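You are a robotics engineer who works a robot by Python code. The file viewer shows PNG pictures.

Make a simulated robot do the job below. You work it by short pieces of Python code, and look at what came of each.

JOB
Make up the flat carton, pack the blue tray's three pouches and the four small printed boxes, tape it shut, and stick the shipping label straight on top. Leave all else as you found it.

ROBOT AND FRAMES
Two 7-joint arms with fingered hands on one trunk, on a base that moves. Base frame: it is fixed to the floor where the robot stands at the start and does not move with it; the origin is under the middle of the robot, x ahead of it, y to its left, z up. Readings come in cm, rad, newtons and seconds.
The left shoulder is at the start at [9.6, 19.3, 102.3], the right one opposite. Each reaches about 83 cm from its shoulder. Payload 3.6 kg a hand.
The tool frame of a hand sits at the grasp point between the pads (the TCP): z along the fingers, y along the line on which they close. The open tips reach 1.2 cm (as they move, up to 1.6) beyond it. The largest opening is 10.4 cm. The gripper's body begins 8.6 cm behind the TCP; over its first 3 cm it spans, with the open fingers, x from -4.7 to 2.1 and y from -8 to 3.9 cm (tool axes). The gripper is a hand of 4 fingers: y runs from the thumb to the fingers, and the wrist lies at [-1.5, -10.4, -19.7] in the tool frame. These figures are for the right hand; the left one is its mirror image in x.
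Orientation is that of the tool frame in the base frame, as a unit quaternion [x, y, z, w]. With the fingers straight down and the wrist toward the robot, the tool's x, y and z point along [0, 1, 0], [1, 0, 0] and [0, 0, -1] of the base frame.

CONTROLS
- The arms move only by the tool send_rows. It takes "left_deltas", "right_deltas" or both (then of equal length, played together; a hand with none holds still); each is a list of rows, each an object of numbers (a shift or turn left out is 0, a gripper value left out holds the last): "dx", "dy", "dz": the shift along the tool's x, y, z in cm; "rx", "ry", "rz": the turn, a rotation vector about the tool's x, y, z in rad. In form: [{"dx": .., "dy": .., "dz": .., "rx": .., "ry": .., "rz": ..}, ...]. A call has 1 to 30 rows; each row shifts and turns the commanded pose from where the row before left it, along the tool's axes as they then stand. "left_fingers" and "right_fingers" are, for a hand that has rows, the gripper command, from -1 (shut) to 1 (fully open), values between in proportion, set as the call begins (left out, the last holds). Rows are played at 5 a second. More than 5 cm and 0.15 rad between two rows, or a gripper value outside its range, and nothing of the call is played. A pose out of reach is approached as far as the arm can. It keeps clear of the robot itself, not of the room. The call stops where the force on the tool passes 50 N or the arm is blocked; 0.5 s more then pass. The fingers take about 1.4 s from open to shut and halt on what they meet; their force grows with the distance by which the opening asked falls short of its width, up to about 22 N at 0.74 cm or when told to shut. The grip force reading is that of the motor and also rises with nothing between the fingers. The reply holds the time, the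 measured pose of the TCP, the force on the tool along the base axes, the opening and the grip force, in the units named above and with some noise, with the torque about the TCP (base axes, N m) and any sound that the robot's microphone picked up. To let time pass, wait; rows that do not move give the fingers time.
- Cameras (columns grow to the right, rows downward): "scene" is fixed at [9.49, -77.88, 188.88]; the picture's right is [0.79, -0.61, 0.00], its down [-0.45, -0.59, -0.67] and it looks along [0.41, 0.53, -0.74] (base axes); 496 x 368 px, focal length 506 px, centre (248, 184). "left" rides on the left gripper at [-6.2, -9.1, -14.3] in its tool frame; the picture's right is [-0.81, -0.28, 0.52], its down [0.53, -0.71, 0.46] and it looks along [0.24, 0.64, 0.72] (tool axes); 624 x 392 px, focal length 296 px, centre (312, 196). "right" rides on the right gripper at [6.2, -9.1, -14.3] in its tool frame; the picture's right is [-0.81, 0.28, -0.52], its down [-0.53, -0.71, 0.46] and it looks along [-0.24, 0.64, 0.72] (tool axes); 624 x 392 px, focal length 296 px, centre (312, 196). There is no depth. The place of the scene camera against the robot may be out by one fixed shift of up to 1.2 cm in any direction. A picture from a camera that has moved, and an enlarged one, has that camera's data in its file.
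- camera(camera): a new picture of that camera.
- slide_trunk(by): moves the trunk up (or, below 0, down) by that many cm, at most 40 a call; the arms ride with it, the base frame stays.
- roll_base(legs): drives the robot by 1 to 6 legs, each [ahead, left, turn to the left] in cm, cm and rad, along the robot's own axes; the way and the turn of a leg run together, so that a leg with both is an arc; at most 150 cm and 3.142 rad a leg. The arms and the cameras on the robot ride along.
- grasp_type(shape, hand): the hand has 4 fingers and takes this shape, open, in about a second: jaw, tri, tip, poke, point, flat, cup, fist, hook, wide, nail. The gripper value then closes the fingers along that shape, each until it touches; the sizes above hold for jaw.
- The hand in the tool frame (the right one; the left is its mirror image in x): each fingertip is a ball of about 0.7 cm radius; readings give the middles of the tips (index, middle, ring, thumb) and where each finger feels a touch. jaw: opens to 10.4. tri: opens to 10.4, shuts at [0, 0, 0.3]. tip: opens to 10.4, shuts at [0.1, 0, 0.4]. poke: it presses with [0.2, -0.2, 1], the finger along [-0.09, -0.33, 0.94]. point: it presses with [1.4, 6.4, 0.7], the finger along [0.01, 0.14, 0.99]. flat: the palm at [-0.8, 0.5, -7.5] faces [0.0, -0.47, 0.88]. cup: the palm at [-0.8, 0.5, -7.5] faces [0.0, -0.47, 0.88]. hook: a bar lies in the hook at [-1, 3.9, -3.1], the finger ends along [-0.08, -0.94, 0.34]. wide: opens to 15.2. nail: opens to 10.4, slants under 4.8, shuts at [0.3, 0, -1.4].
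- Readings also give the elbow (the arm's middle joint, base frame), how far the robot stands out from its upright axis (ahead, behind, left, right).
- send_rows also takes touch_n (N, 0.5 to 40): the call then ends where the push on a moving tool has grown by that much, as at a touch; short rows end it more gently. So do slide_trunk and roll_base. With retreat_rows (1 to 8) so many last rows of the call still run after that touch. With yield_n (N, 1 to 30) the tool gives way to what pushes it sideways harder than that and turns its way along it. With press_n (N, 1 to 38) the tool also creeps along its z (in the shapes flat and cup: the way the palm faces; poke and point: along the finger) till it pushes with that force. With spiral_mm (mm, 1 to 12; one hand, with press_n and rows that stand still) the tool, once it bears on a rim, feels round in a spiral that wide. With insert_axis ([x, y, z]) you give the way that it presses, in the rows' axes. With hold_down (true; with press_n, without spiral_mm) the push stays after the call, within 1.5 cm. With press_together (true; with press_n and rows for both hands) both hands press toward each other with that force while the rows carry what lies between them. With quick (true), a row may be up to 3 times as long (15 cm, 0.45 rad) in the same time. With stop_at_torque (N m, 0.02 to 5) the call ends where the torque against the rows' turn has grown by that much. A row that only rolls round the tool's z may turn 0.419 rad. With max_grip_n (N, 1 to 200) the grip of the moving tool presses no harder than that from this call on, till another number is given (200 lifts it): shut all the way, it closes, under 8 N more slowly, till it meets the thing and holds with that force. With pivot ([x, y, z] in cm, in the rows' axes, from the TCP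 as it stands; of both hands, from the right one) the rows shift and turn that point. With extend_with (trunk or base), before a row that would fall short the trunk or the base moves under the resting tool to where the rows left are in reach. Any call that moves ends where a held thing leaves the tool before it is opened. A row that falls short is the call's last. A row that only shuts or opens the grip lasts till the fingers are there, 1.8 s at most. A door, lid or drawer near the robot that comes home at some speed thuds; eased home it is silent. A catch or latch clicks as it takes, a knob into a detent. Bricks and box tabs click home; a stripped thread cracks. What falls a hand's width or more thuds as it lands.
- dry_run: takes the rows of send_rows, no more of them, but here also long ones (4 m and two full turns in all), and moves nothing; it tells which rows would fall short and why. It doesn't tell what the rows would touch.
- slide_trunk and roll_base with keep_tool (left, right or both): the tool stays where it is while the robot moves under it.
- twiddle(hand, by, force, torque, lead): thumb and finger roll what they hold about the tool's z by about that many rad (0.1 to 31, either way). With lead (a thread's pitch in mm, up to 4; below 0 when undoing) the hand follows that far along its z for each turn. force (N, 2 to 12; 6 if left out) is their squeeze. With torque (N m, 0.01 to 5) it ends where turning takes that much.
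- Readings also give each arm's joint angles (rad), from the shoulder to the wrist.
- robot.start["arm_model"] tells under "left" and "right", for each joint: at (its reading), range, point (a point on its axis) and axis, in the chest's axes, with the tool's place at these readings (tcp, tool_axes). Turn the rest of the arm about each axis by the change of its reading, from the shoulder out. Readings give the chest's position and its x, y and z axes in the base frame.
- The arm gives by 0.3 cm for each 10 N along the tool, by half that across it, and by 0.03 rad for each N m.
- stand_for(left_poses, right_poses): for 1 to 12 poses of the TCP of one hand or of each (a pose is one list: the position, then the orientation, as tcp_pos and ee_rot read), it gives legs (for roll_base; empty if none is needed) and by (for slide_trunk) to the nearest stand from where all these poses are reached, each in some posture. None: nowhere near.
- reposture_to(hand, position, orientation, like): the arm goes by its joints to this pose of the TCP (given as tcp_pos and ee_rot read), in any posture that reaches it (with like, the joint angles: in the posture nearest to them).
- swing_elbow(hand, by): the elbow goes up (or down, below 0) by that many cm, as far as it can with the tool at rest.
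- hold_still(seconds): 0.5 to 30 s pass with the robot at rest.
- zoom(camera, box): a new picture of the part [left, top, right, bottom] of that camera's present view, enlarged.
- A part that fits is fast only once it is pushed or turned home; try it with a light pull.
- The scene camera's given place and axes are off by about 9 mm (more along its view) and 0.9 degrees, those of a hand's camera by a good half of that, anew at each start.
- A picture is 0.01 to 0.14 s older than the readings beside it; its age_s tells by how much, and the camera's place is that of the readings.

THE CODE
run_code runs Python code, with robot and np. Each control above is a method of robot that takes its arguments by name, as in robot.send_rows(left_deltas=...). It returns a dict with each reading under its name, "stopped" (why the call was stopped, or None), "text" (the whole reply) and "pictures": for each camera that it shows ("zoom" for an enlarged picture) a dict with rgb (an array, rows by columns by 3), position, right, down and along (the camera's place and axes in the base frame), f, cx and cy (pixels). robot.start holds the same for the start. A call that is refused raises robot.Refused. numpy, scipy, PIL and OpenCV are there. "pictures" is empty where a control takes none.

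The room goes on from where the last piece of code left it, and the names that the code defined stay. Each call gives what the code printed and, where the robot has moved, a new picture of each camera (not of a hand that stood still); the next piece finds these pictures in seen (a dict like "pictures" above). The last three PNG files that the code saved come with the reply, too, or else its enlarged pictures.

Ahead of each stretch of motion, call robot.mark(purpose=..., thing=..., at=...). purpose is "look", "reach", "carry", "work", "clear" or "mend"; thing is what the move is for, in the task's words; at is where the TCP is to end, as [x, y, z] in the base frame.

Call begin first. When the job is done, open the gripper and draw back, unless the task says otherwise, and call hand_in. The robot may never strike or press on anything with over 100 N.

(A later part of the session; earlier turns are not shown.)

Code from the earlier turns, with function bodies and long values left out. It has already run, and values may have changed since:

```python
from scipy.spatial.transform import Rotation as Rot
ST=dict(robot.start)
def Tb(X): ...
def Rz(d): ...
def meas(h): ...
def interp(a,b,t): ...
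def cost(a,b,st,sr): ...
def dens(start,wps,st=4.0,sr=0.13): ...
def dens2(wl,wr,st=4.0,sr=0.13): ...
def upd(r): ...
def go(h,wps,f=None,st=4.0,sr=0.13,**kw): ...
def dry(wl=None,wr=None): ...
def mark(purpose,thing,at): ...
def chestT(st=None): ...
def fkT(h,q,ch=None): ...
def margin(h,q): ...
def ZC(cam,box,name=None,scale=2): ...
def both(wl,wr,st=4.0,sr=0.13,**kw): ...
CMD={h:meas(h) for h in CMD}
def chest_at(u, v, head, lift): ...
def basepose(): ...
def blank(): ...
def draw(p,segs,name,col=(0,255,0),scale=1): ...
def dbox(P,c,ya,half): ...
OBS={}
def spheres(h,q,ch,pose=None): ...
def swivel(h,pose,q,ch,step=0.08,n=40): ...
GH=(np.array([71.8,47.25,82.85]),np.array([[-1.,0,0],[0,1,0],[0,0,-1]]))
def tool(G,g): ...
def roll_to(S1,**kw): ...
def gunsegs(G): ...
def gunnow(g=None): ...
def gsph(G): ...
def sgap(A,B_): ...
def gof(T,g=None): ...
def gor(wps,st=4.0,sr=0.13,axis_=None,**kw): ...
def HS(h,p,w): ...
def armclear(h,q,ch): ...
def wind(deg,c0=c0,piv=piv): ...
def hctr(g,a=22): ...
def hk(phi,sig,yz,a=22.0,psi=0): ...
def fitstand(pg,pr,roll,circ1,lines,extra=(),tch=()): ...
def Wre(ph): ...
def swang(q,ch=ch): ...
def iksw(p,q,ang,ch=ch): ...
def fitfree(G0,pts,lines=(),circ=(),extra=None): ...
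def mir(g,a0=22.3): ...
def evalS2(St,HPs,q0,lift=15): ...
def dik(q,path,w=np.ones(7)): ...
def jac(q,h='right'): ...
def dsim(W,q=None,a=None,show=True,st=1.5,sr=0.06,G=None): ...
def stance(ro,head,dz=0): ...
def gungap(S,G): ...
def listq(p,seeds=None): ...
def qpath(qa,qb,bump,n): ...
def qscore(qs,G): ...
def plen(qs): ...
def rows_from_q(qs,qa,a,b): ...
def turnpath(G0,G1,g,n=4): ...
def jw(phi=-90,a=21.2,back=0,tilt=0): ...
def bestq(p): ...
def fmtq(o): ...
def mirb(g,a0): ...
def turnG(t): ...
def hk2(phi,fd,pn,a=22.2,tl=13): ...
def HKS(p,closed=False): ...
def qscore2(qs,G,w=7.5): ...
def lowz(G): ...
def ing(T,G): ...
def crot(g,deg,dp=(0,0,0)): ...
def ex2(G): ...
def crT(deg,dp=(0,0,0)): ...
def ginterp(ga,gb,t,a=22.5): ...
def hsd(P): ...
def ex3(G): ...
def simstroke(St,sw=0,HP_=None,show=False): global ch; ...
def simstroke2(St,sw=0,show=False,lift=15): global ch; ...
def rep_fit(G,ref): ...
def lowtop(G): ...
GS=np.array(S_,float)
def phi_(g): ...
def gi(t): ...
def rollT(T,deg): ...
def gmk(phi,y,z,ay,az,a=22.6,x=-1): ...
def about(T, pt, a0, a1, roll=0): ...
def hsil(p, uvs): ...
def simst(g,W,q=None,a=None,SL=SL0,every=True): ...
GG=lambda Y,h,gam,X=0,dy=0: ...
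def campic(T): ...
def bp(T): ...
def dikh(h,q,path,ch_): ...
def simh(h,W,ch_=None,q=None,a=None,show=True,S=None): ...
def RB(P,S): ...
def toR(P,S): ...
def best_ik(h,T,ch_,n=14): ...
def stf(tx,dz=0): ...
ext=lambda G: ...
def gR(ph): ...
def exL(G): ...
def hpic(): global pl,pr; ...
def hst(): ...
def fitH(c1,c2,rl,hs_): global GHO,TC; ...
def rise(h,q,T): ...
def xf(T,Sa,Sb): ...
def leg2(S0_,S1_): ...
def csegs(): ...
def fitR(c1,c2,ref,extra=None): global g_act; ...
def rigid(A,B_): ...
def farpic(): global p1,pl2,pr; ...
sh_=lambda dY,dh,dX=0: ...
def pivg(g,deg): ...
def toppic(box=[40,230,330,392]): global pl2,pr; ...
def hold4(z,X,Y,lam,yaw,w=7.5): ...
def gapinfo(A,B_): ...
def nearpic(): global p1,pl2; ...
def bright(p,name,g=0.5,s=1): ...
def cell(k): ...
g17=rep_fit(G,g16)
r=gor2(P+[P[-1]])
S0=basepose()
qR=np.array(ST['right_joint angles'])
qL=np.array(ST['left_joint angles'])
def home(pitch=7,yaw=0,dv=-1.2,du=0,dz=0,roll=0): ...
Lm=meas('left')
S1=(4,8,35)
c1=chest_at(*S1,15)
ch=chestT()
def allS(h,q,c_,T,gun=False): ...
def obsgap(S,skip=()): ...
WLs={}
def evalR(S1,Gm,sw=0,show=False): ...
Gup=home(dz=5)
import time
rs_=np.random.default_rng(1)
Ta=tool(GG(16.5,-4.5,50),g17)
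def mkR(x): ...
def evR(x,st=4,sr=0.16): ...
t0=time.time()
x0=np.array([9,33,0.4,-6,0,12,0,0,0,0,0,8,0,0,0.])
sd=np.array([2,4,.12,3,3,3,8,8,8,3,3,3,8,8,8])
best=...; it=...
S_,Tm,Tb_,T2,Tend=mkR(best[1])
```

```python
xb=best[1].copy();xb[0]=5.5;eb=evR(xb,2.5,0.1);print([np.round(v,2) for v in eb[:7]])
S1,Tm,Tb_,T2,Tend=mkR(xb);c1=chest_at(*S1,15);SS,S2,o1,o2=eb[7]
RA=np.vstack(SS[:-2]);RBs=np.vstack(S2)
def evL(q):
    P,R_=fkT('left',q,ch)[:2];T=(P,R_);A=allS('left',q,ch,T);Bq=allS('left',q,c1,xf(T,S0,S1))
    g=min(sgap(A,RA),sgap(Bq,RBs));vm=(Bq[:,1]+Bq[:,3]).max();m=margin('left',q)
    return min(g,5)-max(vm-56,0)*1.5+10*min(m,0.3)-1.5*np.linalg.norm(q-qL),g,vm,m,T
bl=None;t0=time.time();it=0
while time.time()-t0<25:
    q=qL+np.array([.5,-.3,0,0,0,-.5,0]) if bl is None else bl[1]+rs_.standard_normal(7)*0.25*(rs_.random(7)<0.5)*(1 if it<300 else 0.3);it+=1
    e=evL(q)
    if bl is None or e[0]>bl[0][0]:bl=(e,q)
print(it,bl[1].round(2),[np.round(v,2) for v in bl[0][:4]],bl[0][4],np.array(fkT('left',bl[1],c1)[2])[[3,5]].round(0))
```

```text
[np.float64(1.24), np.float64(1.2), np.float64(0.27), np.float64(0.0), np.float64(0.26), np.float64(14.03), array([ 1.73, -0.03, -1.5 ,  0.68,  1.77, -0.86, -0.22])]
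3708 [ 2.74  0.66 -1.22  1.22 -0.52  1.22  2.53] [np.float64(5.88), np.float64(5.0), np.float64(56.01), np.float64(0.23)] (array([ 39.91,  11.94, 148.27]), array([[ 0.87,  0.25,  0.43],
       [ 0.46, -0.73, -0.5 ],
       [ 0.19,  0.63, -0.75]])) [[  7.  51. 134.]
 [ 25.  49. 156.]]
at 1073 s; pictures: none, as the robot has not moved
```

```python
def evL2(q):
    e=evL(q);T=e[4];pts=np.array(fkT('left',q,ch)[2]);A=allS('left',q,ch,T)
    og=min(obsgap(A,('wall',))[0],obsgap(allS('left',q,c1,xf(T,S0,S1)),('wall',))[0])
    rb=toR(T[0],S0);body=min(0,np.hypot(rb[0]-5,rb[1])-32)+min(0,toR(pts[3],S0)[1]-24)+min(0,np.hypot(*(toR(pts[5],S0)[:2]-[5,0]))-30)
    return min(e[1],4)+min(og,3)+body-max(e[2]-56,0)*1.5+10*min(e[3],0.3)-0.6*np.linalg.norm(q-qL)-0.06*np.linalg.norm(T[0]-Lm[0]),e[1],e[2],e[3],og,T
res=[]
for q0_ in[bl[1],np.array([0.3,0.3,-0.8,2.0,-0.5,0.5,2.4]),np.array([0.2,0.3,-1.0,1.0,-0.5,0.6,2.4]),np.array([1.2,0.3,-0.3,2.3,-0.5,0.8,2.4]),np.array([0.8,0.4,-1.5,0.5,-0.5,0.9,2.4])]:
    b=None;t0=time.time();it=0
    while time.time()-t0<9:
        q=q0_ if b is None else b[1]+rs_.standard_normal(7)*0.25*(rs_.random(7)<0.5)*(1 if it<300 else 0.35);it+=1
        e=evL2(q)
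        if b is None or e[0]>b[0][0]:b=(e,q)
    res.append(b);print(b[1].round(2),[float(np.round(v,2)) for v in b[0][:5]],b[0][5][0].round(0),'z',b[0][5][1][:,2].round(2),np.array(fkT('left',b[1],ch)[2])[[3,5]].round(0).tolist())
```

```text
[ 2.7   0.62 -1.63  1.72 -1.09  1.44  2.47] [7.19, 3.8, 55.96, 0.27, 24.7] [ 43.  17. 119.] z [ 0.16  0.45 -0.88] [[15.0, 34.0, 133.0], [38.0, 18.0, 141.0]]
[ 0.43  1.03 -0.57  1.83 -0.18  0.52  2.53] [7.6, 4.1, 55.97, 0.47, 3.4] [35. 20. 87.] z [ 0.37 -0.93 -0.03] [[-8.0, 35.0, 99.0], [18.0, 34.0, 87.0]]
[ 0.67  1.04 -1.01  1.7   0.98  0.89  2.19] [7.75, 4.0, 55.69, 0.81, 3.3] [38. 28. 92.] z [ 0.58 -0.51  0.63] [[-5.0, 36.0, 100.0], [18.0, 32.0, 82.0]]
[ 0.74  0.93 -0.66  1.9  -0.93  0.92  1.53] [7.37, 4.1, 55.76, 0.61, 4.6] [34. 12. 85.] z [ 0.32 -0.55 -0.77] [[-2.0, 36.0, 98.0], [26.0, 31.0, 94.0]]
[ 0.95  0.44 -1.34  0.73  0.6   1.04  2.13] [7.55, 4.8, 51.06, 0.7, 3.1] [46. 18. 72.] z [ 0.52 -0.81  0.27] [[10.0, 26.0, 91.0], [26.0, 28.0, 67.0]]
at 1073 s; pictures: none, as the robot has not moved
```

```python
def evL3(q):
    e=evL(q);return min(e[1],6.5)-max(e[2]-55.5,0)*1.5+10*min(e[3],0.3)-0.8*np.linalg.norm(q-qL)-0.06*np.linalg.norm(e[4][0]-Lm[0]),*e[1:]
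b=None;t0=time.time();it=0
while time.time()-t0<15:
    q=res[0][1] if b is None else b[1]+rs_.standard_normal(7)*0.15*(rs_.random(7)<0.5)*(1 if it<300 else 0.35);it+=1
    e=evL3(q)
    if b is None or e[0]>b[0][0]:b=(e,q)
qP=b[1];TP=b[0][4];print(qP.round(2),[float(np.round(v,2)) for v in b[0][:4]],TP[0])
L1=(Lm[0]+[0,0.5,4],Lm[1]);q1_=dikh('left',qL,[L1],ch)[-1]
WL=[L1]+[fkT('left',q1_*(1-t)+qP*t,ch)[:2] for t in(.25,.5,.75,1)]
qq,E,M=simh('left',WL,a=Lm);print(qq.round(2),evL(qq)[1:4])
Rr=[Ta,Ta,interp(Ta,Tm,0.15),interp(Ta,Tm,0.5),Tm]
c0L=CMD['left'];CMD['left']=Lm
PL,PR=dens2(WL,Rr,3.5,0.11);oL=dikh('left',qL,PL,ch);oR=dikh('right',qR,PR,ch)
print(len(PL),[sgap(allS('left',a,ch,p),allS('right',b_,ch,p2)) for a,p,b_,p2 in zip(oL,PL,oR,PR)])
d=dry(WL,Rr);CMD['left']=c0L;blank()
```

```text
[ 2.9   0.7  -1.74  1.82 -0.98  1.35  2.52] [4.09, 6.3, 55.44, 0.06] [ 39.34  17.14 122.46]
   left [50. 23. 99.] [ 2.1  0.6 -1.8  1.  -0.5  1.3  2.6] e0.0 m0.42 (16.5, 'carton') elb [ 20.  36. 117.]
   left [ 48.  21. 106.] [ 2.3  0.6 -1.8  1.2 -0.6  1.3  2.6] e0.0 m0.42 (17.1, 'wall') elb [ 19.  36. 123.]
   left [ 46.  19. 113.] [ 2.5  0.7 -1.8  1.4 -0.7  1.3  2.5] e0.0 m0.44 (19.7, 'wall') elb [ 17.  36. 128.]
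   left [ 43.  18. 118.] [ 2.7  0.7 -1.7  1.6 -0.9  1.3  2.5] e0.0 m0.27 (20.1, 'wall') elb [ 14.  36. 132.]
   left [ 39.  17. 122.] [ 2.9  0.7 -1.7  1.8 -1.   1.4  2.5] e0.0 m0.09 (20.8, 'wall') elb [ 10.  35. 135.]
[ 2.88  0.71 -1.7   1.82 -1.    1.37  2.53] (6.1, np.float64(55.72425080659427), 0.09140456793338814)
17 [3.6, 4.5, 3.7, 3.7, 4.2, 4.2, 4.6, 5.2, 6.0, 5.5, 5.1, 5.0, 5.1, 4.9, 5.2, 5.9, 6.1]
every row is in reach
left fingertips at the last pose, as now bent (base frame): [[41.3, 10.5, 120.4], [42.9, 10.6, 121.1], [43.9, 11.3, 122.8], [41.9, 10.8, 121.1]]
right fingertips at the last pose, as now bent (base frame): [[31.3, 26.0, 120.4], [31.1, 23.5, 118.6], [32.3, 23.3, 117.5], [32.3, 26.1, 127.2]]
at 1073 s; pictures: scene, x.png
```

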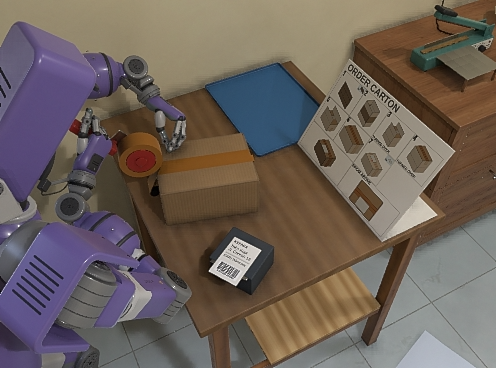

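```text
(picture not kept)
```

```python
mark('carry','tape gun back to its place',tool(home(),g17)[0])
r=gor([Ta],st=1.5)
if 'rip' not in r['text']:
    r=go('left',[L1],st=2,quiet=True);CMD['left']=(meas('left')[0],Lm[1]);print(meas('left')[0],r['stopped'])
    if meas('left')[0][2]<97.5:
        r=go('left',[L1],st=2,quiet=True);CMD['left']=(meas('left')[0],Lm[1])
    pn=ZC('left',[270,150,490,392],'a.png')
    r=both(WL[1:],Rr[1:],st=3.5,sr=0.11)
    p1=ZC('scene',[100,60,300,230],'b.png');draw(p1,gunsegs(gunnow())+csegs(),'b.png');pr=ZC('right',[230,80,450,280],'c.png');draw(pr,gunsegs(gunnow()),'c.png');print(ST['right_fingertips'])
```

```text
> stops so far: 1
roller [ 0.16 16.15 -4.34] gam 49.5 F [ 0.36 -0.26 -3.9 ] M [ 0.45 -0.18  0.03] | left F [-3.8 -6.8 30.4]
[49.31 23.27 96.99] None
t 1080.2 stopped: None
  left p [ 39.86  17.25 122.61] err [0.52 0.11 0.15] 1.1deg F [ 0.   0.  -0.7] M [-0.01 -0.03 -0.02] gap 0.01 grip 22.6 
      q [ 2.73  0.68 -1.5   1.77 -1.08  1.5   2.59] elbow [ 13.22  35.55 132.72]
  right p [ 26.54  33.73 119.41] err [0.17 0.08 0.22] 0.2deg F [ 1.   -0.54 -4.  ] M [ 0.32  0.51 -0.03] gap 0.8 grip 21.8 
      q [ 1.86 -0.03 -1.45  2.06 -0.26 -1.22  2.26] elbow [ 44.12  -7.56 110.45]
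  > right_touch: [[0.7, -0.19, -3.42], [-1.0, -1.01, -3.82], [-2.67, -0.75, -4.22], [3.24, 0.96, -6.19]]
  > left joints allow a turn about the tool's z of: [1.396, -0.349]
  > right joints allow a turn about the tool's z of: [1.396, -1.571]
  > stops so far: 1
[[0.57, -0.21, -3.01], [-1.01, -1.82, -5.1], [-2.66, -1.7, -5.02], [4.99, 5.12, -4.5]]
at 1080 s; pictures: scene, right, left, a.png, b.png, c.png
```

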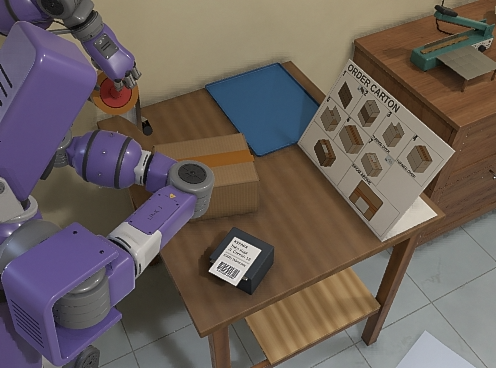

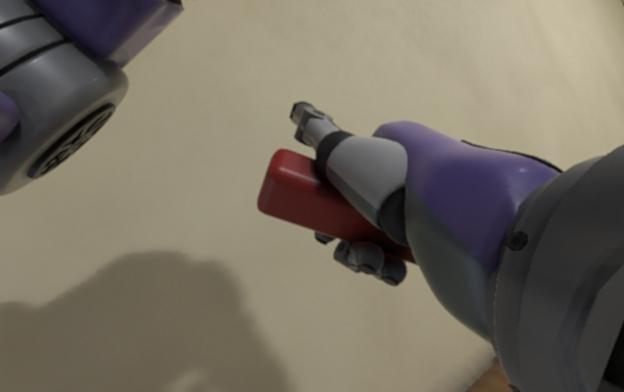

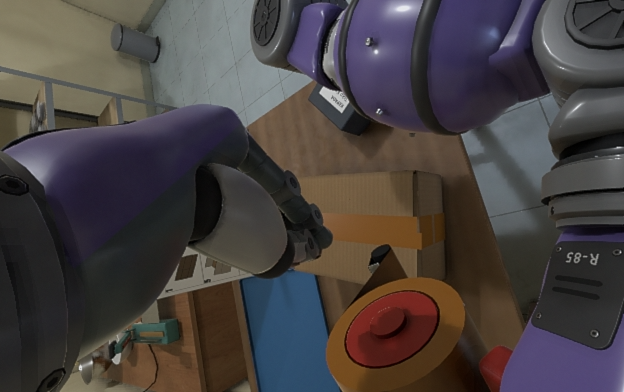

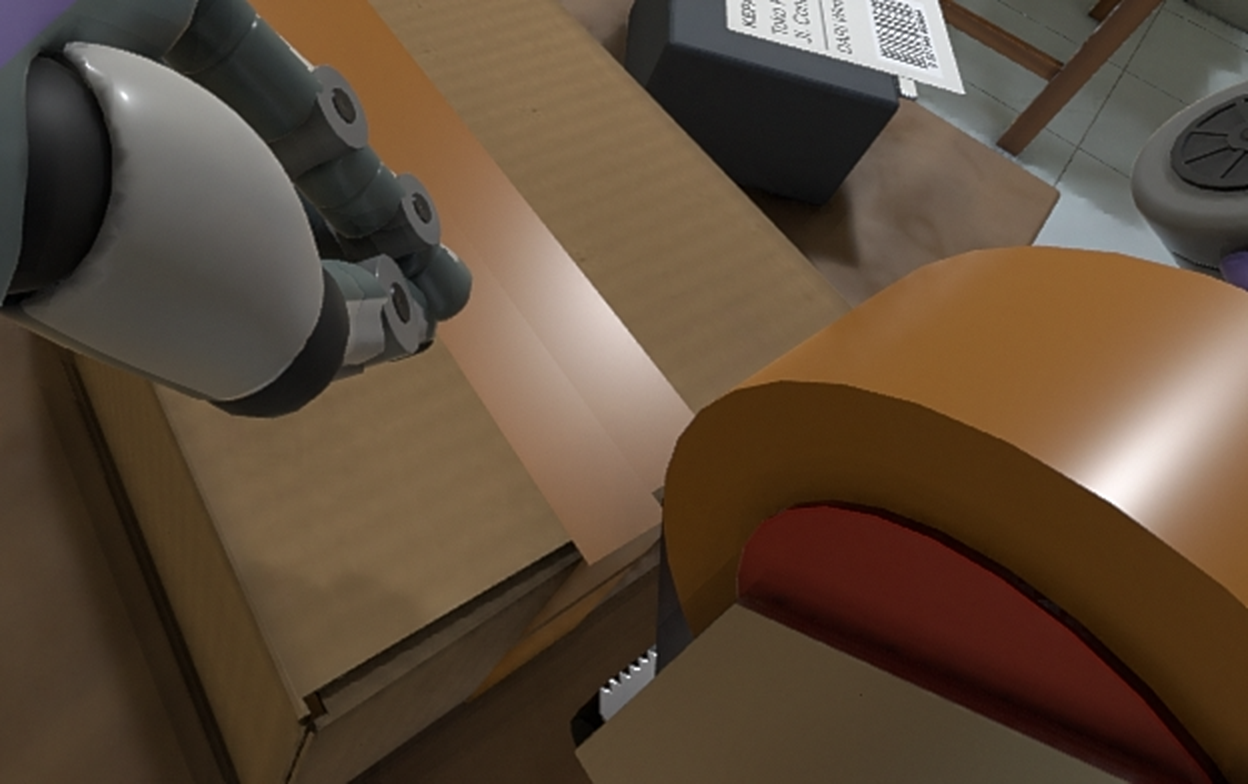

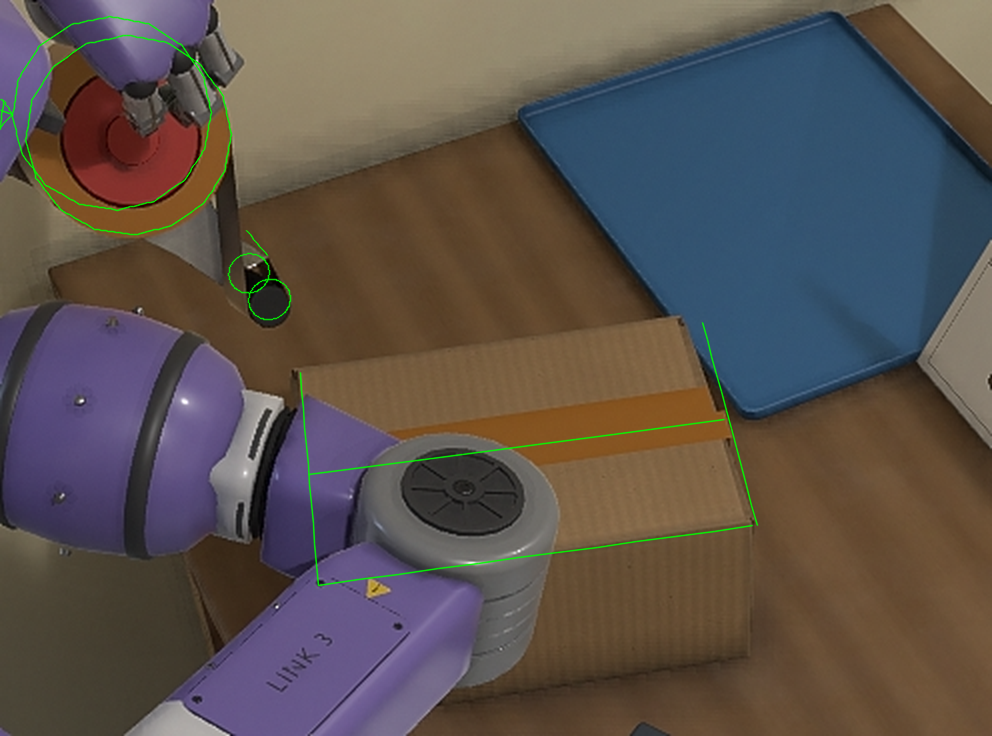

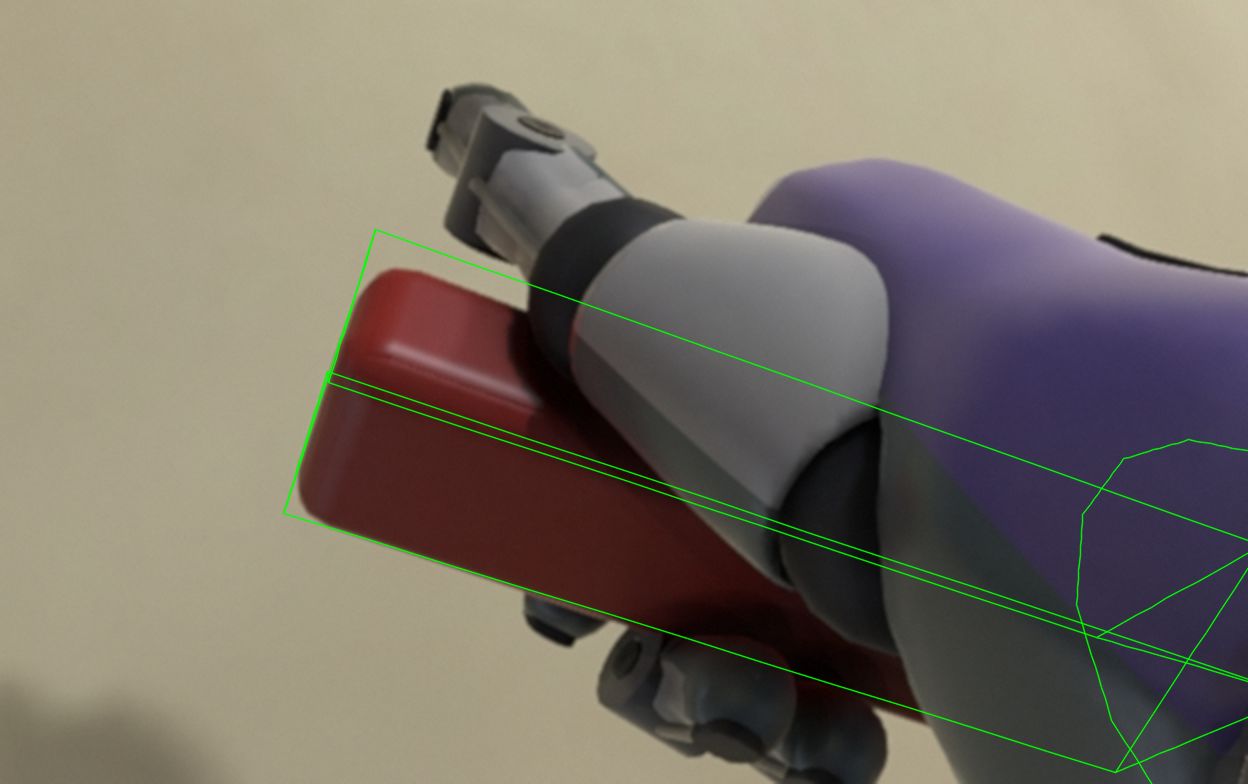

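```python
qR=np.array(ST['right_joint angles']);qL=np.array(ST['left_joint angles']);S0=basepose();Lm=meas('left');Rm=meas('right')
ok=True
for t in(0,.5,1):
    s=tuple(np.array(S0)*(1-t)+np.array(S1)*t);c_=chest_at(*s,15)
    a_=obsgap(allS('left',qL,c_,xf(Lm,S0,s)));b_=obsgap(allS('right',qR,c_,xf(Rm,S0,s)));print(a_,b_);ok&=a_[0]>3 and b_[0]>2
SLp=allS('left',qL,c1,xf(Lm,S0,S1))
ps2=dens(xf(Rm,S0,S1),[T2,Tend,tool(home(),g17)],2.5,0.1);o2=dikh('right',qR,ps2,c1)
for q,p in list(zip(o2,ps2))[::2]:
    s=allS('right',q,c1,p);print(q.round(1),obsgap(s,('table',)),sgap(s,SLp),round(margin('right',q),2))
if ok:
    r=roll_to(S1)
```

```text
(20.7, 'wall') (10.2, 'carton')
(12.7, 'wall') (12.5, 'carton')
(4.9, 'wall') (10.4, 'wall')
[ 1.9  0.  -1.5  2.1 -0.2 -1.2  2.2] (10.3, 'wall') 5.7 0.4
[ 1.9  0.1 -1.5  2.1 -0.1 -1.2  2.1] (10.0, 'wall') 7.6 0.44
[ 2.   0.1 -1.6  2.1 -0.  -1.2  2. ] (9.1, 'wall') 8.6 0.46
[ 2.   0.1 -1.7  2.   0.1 -1.2  1.9] (8.1, 'wall') 8.7 0.5
[ 2.   0.1 -1.7  1.9  0.2 -1.1  1.8] (7.5, 'wall') 8.1 0.54
[ 2.1  0.2 -1.8  1.8  0.4 -0.8  1.7] (7.1, 'wall') 6.7 0.61
[ 2.2  0.2 -1.9  1.7  0.7 -0.5  1.5] (6.8, 'wall') 7.8 0.6
[ 2.5 -0.1 -2.5  1.4  1.3  0.1  1.4] (5.9, 'wall') 6.9 0.03
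[ 2.4 -0.1 -2.5  1.5  1.2  0.1  1.4] (4.6, 'wall') 9.0 0.03
[ 2.4 -0.1 -2.6  1.5  1.2  0.1  1.4] (2.6, 'tray') 9.9 0.02
t 1082.4 stopped: None
  left p [ 36.53  37.47 122.63] err [-2.81 20.33  0.17] 8.6deg F [-0.17  0.99 -0.5 ] M [-0.   -0.05 -0.04] gap 0.01 grip 22.4 
      q [ 2.73  0.68 -1.5   1.77 -1.08  1.5   2.59] elbow [  7.46  51.23 132.56]
  right p [ 20.91  51.63 119.4 ] err [-5.45 17.98  0.21] 8.0deg F [-0.58  0.41 -4.1 ] M [0.25 0.53 0.  ] gap 0.8 grip 21.9 
      q [ 1.86 -0.03 -1.45  2.06 -0.26 -1.21  2.26] elbow [ 44.2   13.51 110.73]
  > right_touch: [[0.71, -0.26, -3.38], [-0.94, -0.99, -3.77], [-2.56, -0.82, -4.18], [3.21, 1.06, -6.22]]
  > stops so far: 1
base [ 4.8  5.7 33. ]
at 1082 s; pictures: scene, right, left
```

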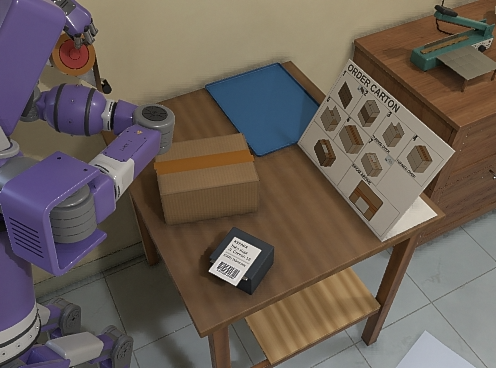

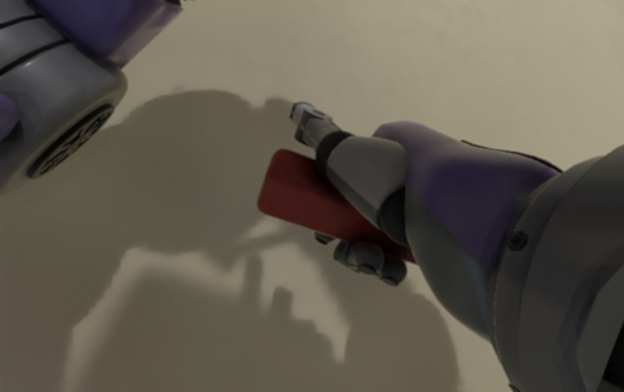

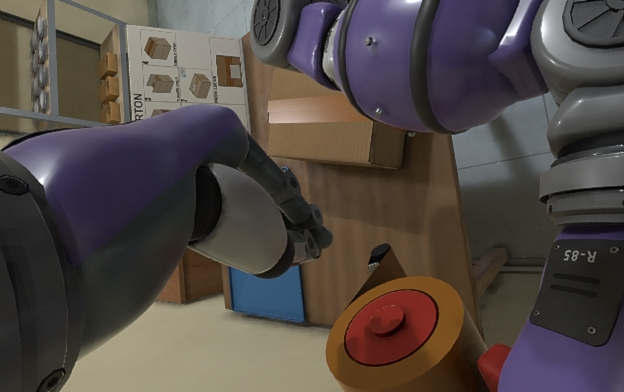

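```python
ch=chestT();S1=basepose();qR=np.array(ST['right_joint angles']);qL=np.array(ST['left_joint angles']);Rm=meas('right');SLp=allS('left',qL,ch,meas('left'))
def elb(h,q,c_=None): return np.array(fkT(h,q,c_ or ch)[2])[3]
sw=swivel('right',Rm,qR,ch,step=0.06,n=10);sw.sort(key=lambda q:elb('right',q)[2])
for q0_ in sw:
    z=elb('right',q0_)[2]
    if z>111.5 or z<98: continue
    ps2=dens(Rm,[T2,Tend,tool(home(),g17)],2.5,0.1);o2=dikh('right',q0_,ps2,ch)
    E=max(np.linalg.norm(fkT('right',q,ch)[0]-p[0]) for q,p in zip(o2,ps2))
    print('%.1f'%z,'E%.1f'%E,'M%.2f'%min(margin('right',q) for q in o2),min(armclear('right',q,ch) for q in o2),'q6max %.2f'%max(q[5] for q in o2),'dq%.2f'%np.abs(np.diff(np.array(o2),axis=0)).max(),o2[-1].round(1),elb('right',o2[-1]).round(0),min(sgap(allS('right',q,ch,p),SLp) for q,p in zip(o2,ps2)))
d=dry(None,[T2,Tend,tool(home(),g17)]);blank()
```

```text
98.7 E0.0 M0.29 (1.7, 'carton') q6max -0.74 dq0.25 [ 1.7 -0.  -1.4  0.7  1.7 -0.9 -0.2] [ 44.  12. 106.] 5.6
99.8 E0.0 M0.30 (2.5, 'carton') q6max -0.69 dq0.25 [ 1.7 -0.  -1.5  0.7  1.7 -0.9 -0.2] [ 44.  12. 106.] 5.6
100.9 E0.0 M0.32 (3.4, 'carton') q6max -0.64 dq0.27 [ 1.7 -0.  -1.5  0.7  1.8 -0.8 -0.2] [ 44.  12. 107.] 5.6
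102.1 E0.0 M0.34 (4.1, 'carton') q6max -0.58 dq0.29 [ 1.8 -0.  -1.6  0.7  1.9 -0.8 -0.2] [ 44.  13. 107.] 5.6
103.4 E0.0 M0.35 (4.3, 'carton') q6max -0.52 dq0.33 [ 1.8 -0.  -1.7  0.7  1.9 -0.8 -0.2] [ 44.  13. 108.] 5.6
104.8 E0.0 M0.37 (4.4, 'carton') q6max -0.45 dq0.38 [ 1.8 -0.  -1.7  0.7  2.  -0.8 -0.2] [ 44.  13. 108.] 5.6
106.2 E0.0 M0.38 (4.6, 'carton') q6max -0.37 dq0.45 [ 1.8 -0.  -1.8  0.7  2.1 -0.8 -0.2] [ 44.  13. 109.] 5.6
107.6 E0.0 M0.38 (4.9, 'carton') q6max -0.26 dq0.58 [ 1.9 -0.  -1.9  0.7  2.2 -0.7 -0.3] [ 44.  13. 110.] 5.6
109.1 E0.3 M0.28 (4.9, 'carton') q6max -0.13 dq0.66 [ 1.9 -0.  -1.9  0.7  2.2 -0.7 -0.3] [ 44.  13. 109.] 5.6
110.6 E0.2 M0.02 (6.2, 'carton') q6max 0.61 dq1.72 [ 2.  -0.1 -2.3  0.7 -0.3  0.6  2.6] [ 44.  15. 113.] 5.6
every row is in reach
right fingertips at the last pose, as now bent (base frame): [[54.5, 40.4, 84.2], [56.2, 38.4, 85.7], [57.7, 38.0, 85.1], [52.8, 46.8, 86.6]]
at 1082 s; pictures: scene, x.png
```

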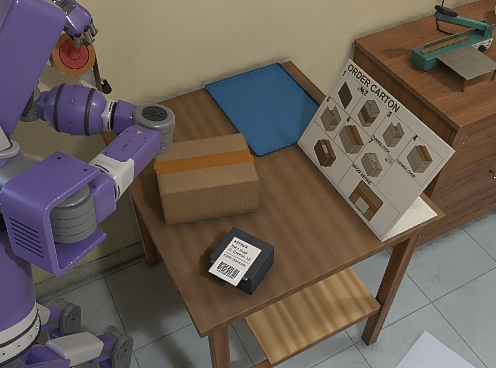

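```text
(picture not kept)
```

```python
r=upd(robot.swing_elbow(hand='right',by=-7.5));print(Tb(ST['right_elbow']),np.array(ST['right_joint angles']))
CMD['right']=Rm
Tpre=interp(T2,Tend,0.35)
r=go('right',[T2,Tpre],st=3.2,sr=0.11,quiet=True);qR=np.array(ST['right_joint angles']);print(qR,Tb(ST['right_elbow']),r['stopped'])
ps2=dens(CMD['right'],[Tend,tool(home(),g17)],2.5,0.1);o2=dikh('right',qR,ps2,ch);cl=min(armclear('right',q,ch) for q in o2);print(cl,max(q[5] for q in o2),o2[-1].round(1))
if not r['stopped'] and cl[0]>2.5 and max(q[5] for q in o2)<-0.25:
    r=go('right',[tool(home(dz=5),g17)],st=3.0,sr=0.1)
p1=ZC('scene',[90,30,260,170],'b.png');draw(p1,gunsegs(gunnow()),'b.png');pl2=ZC('left',[200,150,500,392],'a.png');draw(pl2,gunsegs(gunnow()),'a.png');print(ST['right_fingertips'])
```

```text
[ 41.21  13.37 103.6 ] [ 1.59 -0.09 -1.27  2.06 -0.29 -1.13  1.95]
[ 1.86  0.24 -1.57  1.8   0.5  -0.82  1.37] [ 48.5    6.4  110.68] None
(4.3, 'carton') -0.4955381157433044 [ 1.8 -0.  -1.7  0.7  1.9 -0.8 -0.2]
t 1088.6 stopped: None
  right p [46.77 48.99 86.21] err [0.32 0.16 0.12] 0.1deg F [ 0.   -0.61 -5.2 ] M [-0.07  0.57 -0.02] gap 0.7 grip 22.1 
      q [ 1.86  0.03 -1.62  0.83  1.87 -0.86 -0.11] elbow [ 45.3   11.76 110.24]
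  > right_touch: [[0.64, -0.49, -3.49], [-1.03, -1.15, -4.13], [-2.63, -1.03, -4.33], [3.17, 1.01, -6.17]]
  > right joints allow a turn about the tool's z of: [1.396, -0.349]
  > stops so far: 1
[[0.58, -0.39, -3.22], [-0.97, -2.0, -5.43], [-2.67, -1.76, -5.31], [4.99, 5.12, -4.5]]
at 1089 s; pictures: scene, right, b.png, a.png
```

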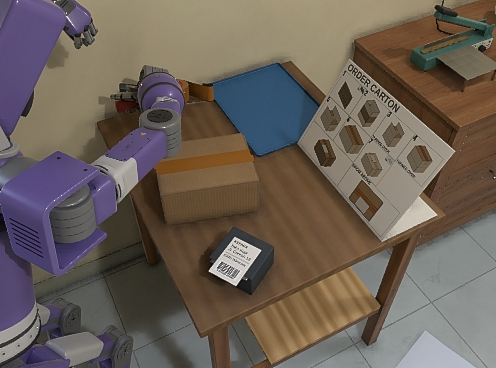

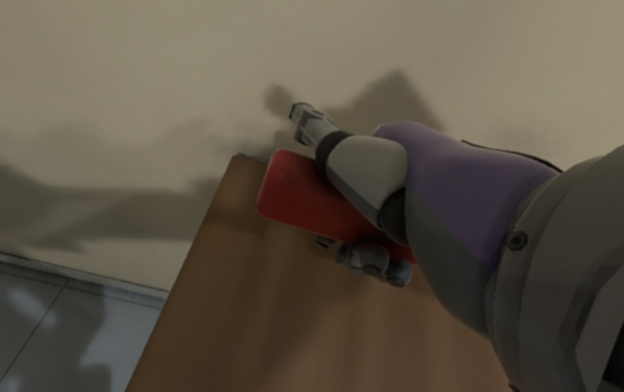

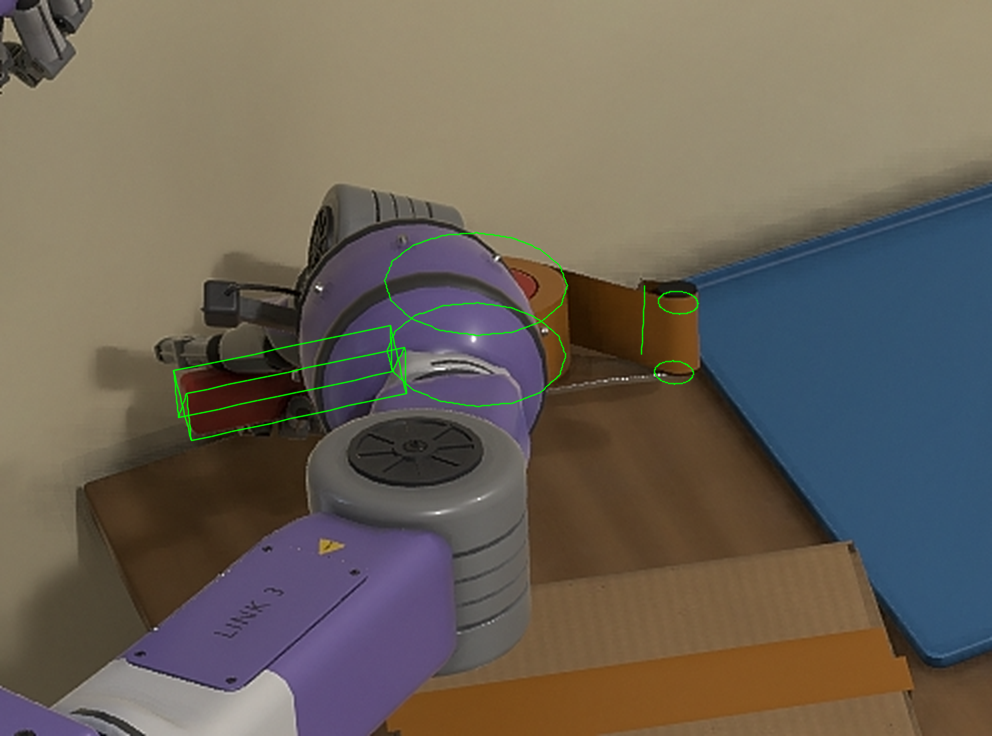

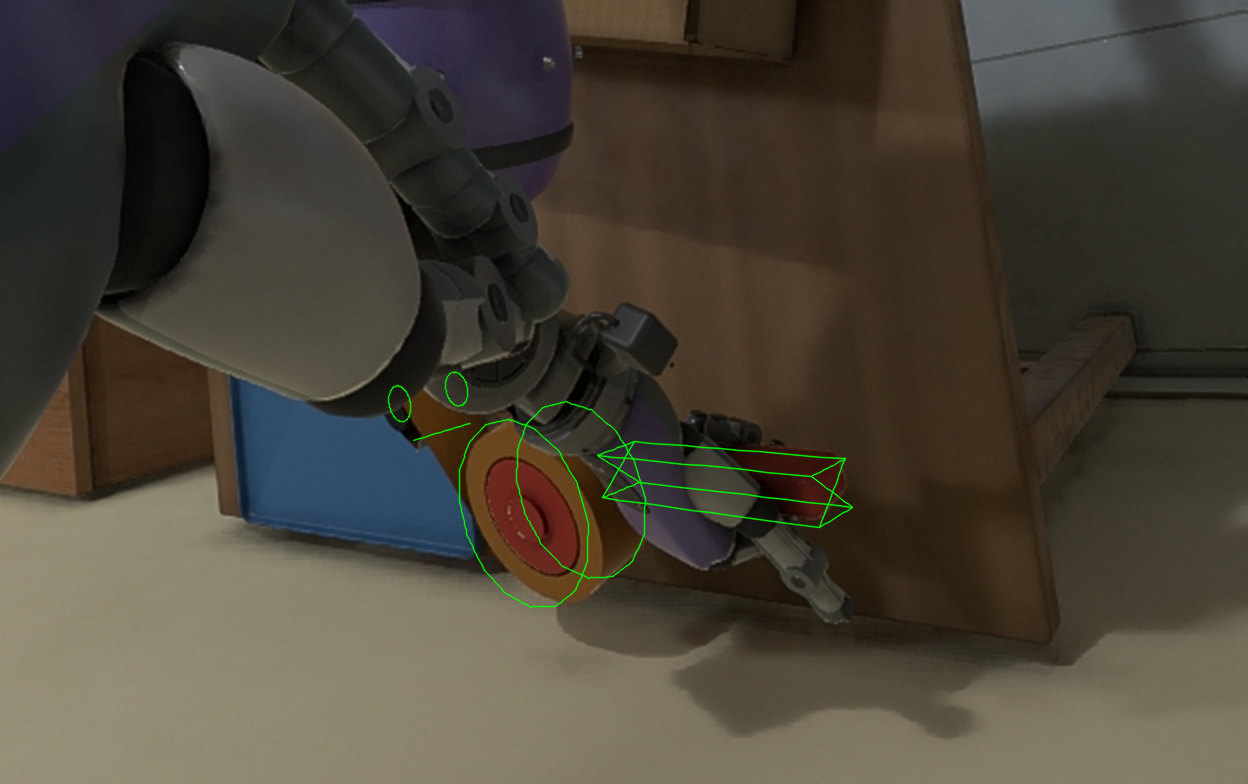

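```python
TC=[t for t in r['right_touch'] if t]
G=fitfree(gunnow(),[(p1,(675,289),(0,0,-2.55)),(pl2,(527,514),(10.5,5.95,-3.2)),(pl2,(414,443),(1.1,2.35,-2.5)),(p1,(640,281),(1.1,2.35,-2.5))],[],
 [(pl2,[(466,480),(480,540),(520,590),(560,602),(600,560),(590,490),(510,422)],(10.5,5.95,-2.45,5.4)),(pl2,[(625,560),(643,535)],(10.5,5.95,2.45,5.4)),(p1,[(515,258),(550,268),(567,290),(555,312)],(10.5,5.95,-2.45,5.4)),(p1,[(568,365),(555,383)],(10.5,5.95,2.45,5.4)),(p1,[(660,371),(680,375),(698,366)],(0,0,2.5,1.2))],lambda G:[0.5*(x-0.35) for x in ex3(G)])
g18=rep_fit(G,g17);print(phi_(g18),G);draw(pl2,gunsegs(G),'a.png');draw(p1,gunsegs(G),'b.png')
print(GS.round(1)[:40].tolist())
```

```text
res [-0.02  0.22 -0.38  0.15 -0.04  0.07  0.09  0.02  0.11  0.09  0.21  0.07  0.08  0.1   0.04  0.08  0.23  0.26  0.06  0.18  0.22  0.04  0.08  0.04  0.12  0.05 -0.36  0.1   0.15  0.3 ]
roller [35.14 -5.37 -4.28] c axis [-0.16  0.05 -0.99] gam 5.7 g [25.39  3.69  4.36] [-2.06  0.71 -5.08] vs ref [-8.1  1.5  0.3] [-0.37  0.56  0.66  0.96]
-4.140926451819209 (array([72.52, 46.15, 88.62]), array([[-1.  , -0.02, -0.09],
       [-0.01,  0.99, -0.14],
       [ 0.09, -0.14, -0.99]]))
[[0.0, 0.0, -1.5, 1.2], [0.0, 0.0, 0.0, 1.2], [0.0, 0.0, 1.7, 1.2], [1.4, 1.8, -2.0, 0.7], [1.4, 1.8, 0.0, 0.7], [1.4, 1.8, 2.2, 0.7], [14.7, 6.0, -1.5, 1.3], [14.7, 6.0, 1.7, 1.3], [14.1, 8.0, -1.5, 1.3], [14.1, 8.0, 1.7, 1.3], [12.6, 9.6, -1.5, 1.3], [12.6, 9.6, 1.7, 1.3], [10.5, 10.2, -1.5, 1.3], [10.5, 10.2, 1.7, 1.3], [8.4, 9.6, -1.5, 1.3], [8.4, 9.6, 1.7, 1.3], [6.9, 8.0, -1.5, 1.3], [6.9, 8.0, 1.7, 1.3], [6.3, 6.0, -1.5, 1.3], [6.3, 6.0, 1.7, 1.3], [6.9, 3.9, -1.5, 1.3], [6.9, 3.9, 1.7, 1.3], [8.4, 2.3, -1.5, 1.3], [8.4, 2.3, 1.7, 1.3], [10.5, 1.8, -1.5, 1.3], [10.5, 1.8, 1.7, 1.3], [12.6, 2.3, -1.5, 1.3],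 [12.6, 2.3, 1.7, 1.3], [14.1, 3.8, -1.5, 1.3], [14.1, 3.8, 1.7, 1.3], [10.5, 6.0, -2.2, 1.4], [3.0, 0.0, 2.4, 0.7], [6.0, 0.6, 2.4, 0.7], [4.0, 3.0, 2.4, 0.7], [15.0, 1.8, 2.4, 0.7], [18.0, 2.4, 2.4, 0.7], [18.0, 4.6, 2.4, 0.7], [18.0, 7.0, 2.4, 0.7], [17.5, 3.6, 0.0, 1.6], [19.7, 3.6, 0.0, 1.6]]
at 1089 s; pictures: a.png, b.png
```

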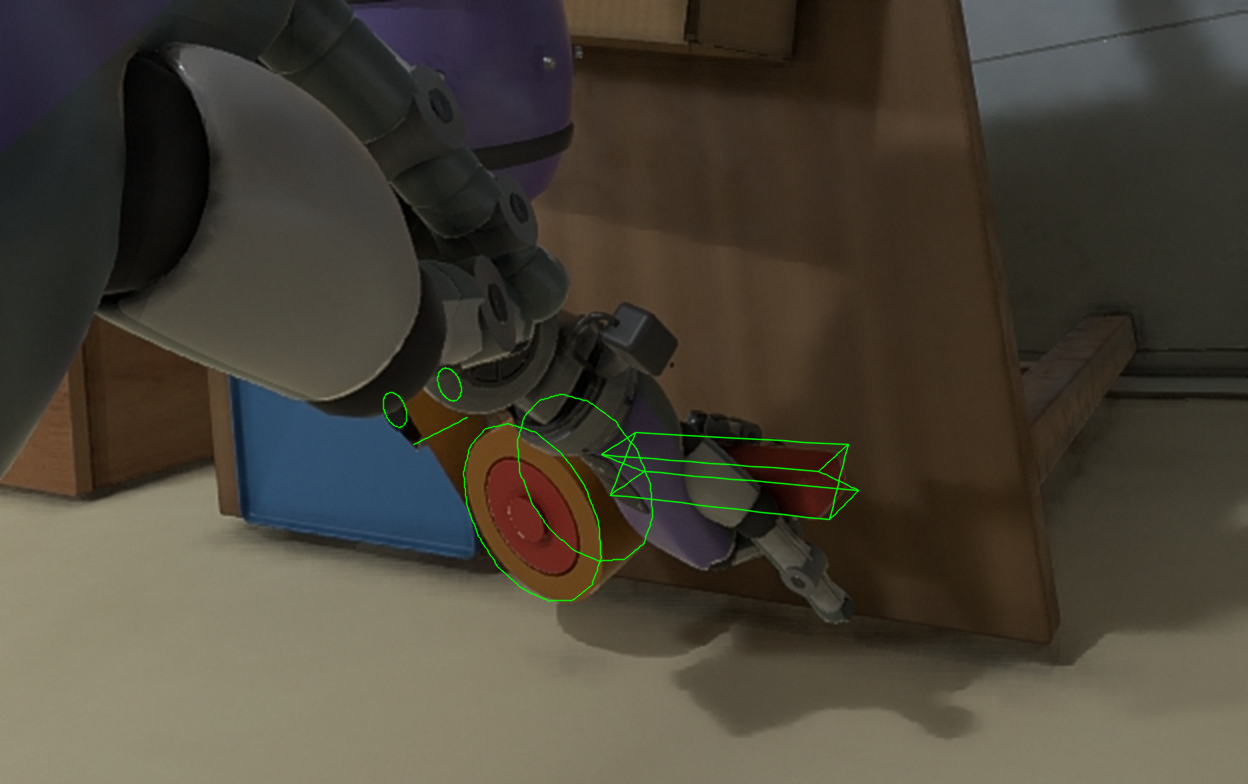

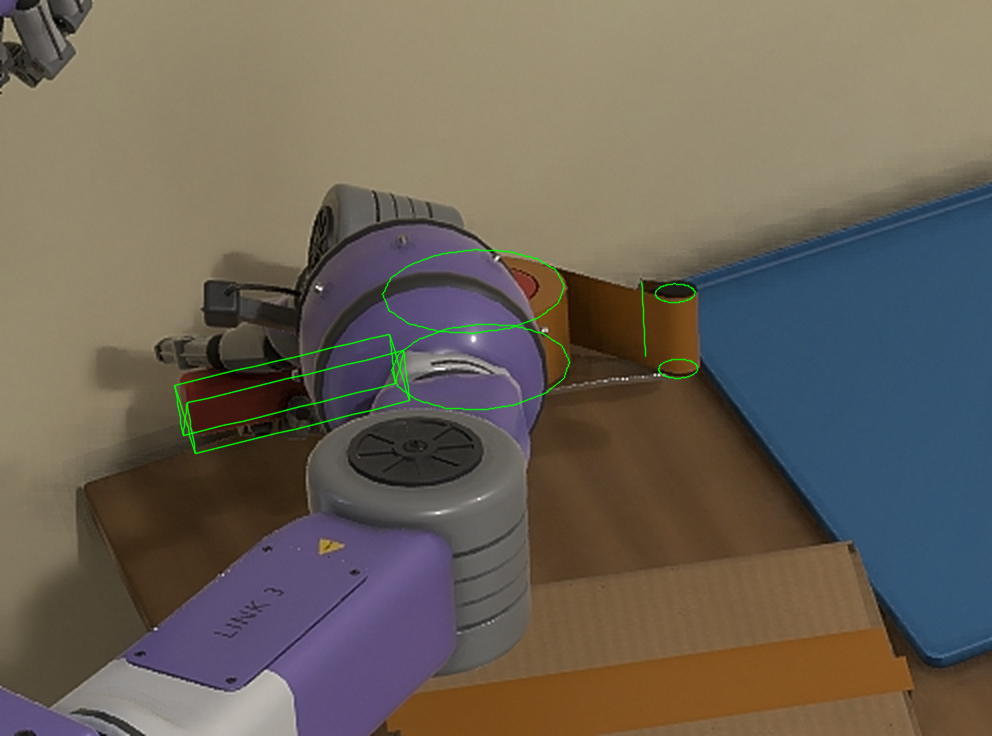

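```python
g_act=g18
c0=CMD['right'];Gc=gof(c0);pv=Gc[0]+Gc[1]@np.array([3,3,2.85]);Q=Rot.from_rotvec(np.radians(1.3)*np.array([0,1.,0])).as_matrix()
Tq=(pv+Q@(c0[0]-pv)+[-0.6,-0.5,0],Q@c0[1]);print(gof(Tq)[1][:,0])
r=go('right',[(Tq[0]-[0,0,3.8],Tq[1])],st=2,quiet=True)
r=go('right',[(Tq[0]-[0,0,6.0],Tq[1])],st=0.4,touch_n=2.5)
T=meas('right');print('low closed',(HKS(T,True)[:,2]-HKS(T,True)[:,3]).min(),'open',(HKS(T)[:,2]-HKS(T)[:,3]).min(),gunnow()[0])
def gpic():
    global p1,pl2
    p1=ZC('scene',[100,60,240,150],'b.png');draw(p1,gunsegs(GH),'b.png');pl2=ZC('left',[260,220,440,380],'a.png');draw(pl2,gunsegs(GH),'a.png');pr=ZC('right',[200,80,480,330],'c.png')
gpic()
```

```text
[-0.99 -0.01  0.12]
t 1091.3 stopped: stopped in row 6 (right hand): the force on the tool changed by as much as was asked; the commanded pose now lies on the row's line, as far along as the tool got
  right p [46.2  48.37 81.13] err [0.34 0.04 0.53] 0.8deg F [-0.43 -0.48 -2.6 ] M [-0.    0.3  -0.02] gap 0.7 grip 22.0 
      q [ 1.76  0.01 -1.59  0.75  1.85 -0.82 -0.19] elbow [ 44.33  11.95 107.06]
  > right_touch: [[0.66, -0.55, -3.47], [-1.07, -1.21, -4.05], [-2.62, -1.03, -4.34], [3.35, 1.04, -6.17]]
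  > right joints allow a turn about the tool's z of: [1.396, -0.175]
  > stops so far: 1
  > stopped in row 6 (right hand): the force on the tool changed by as much as was asked; the commanded pose now lies on the row's line, as far along as the tool got
low closed 81.29354374809417 open 80.59146784441344 [71.98 45.51 83.27]
at 1091 s; pictures: scene, right, b.png, a.png, c.png
```

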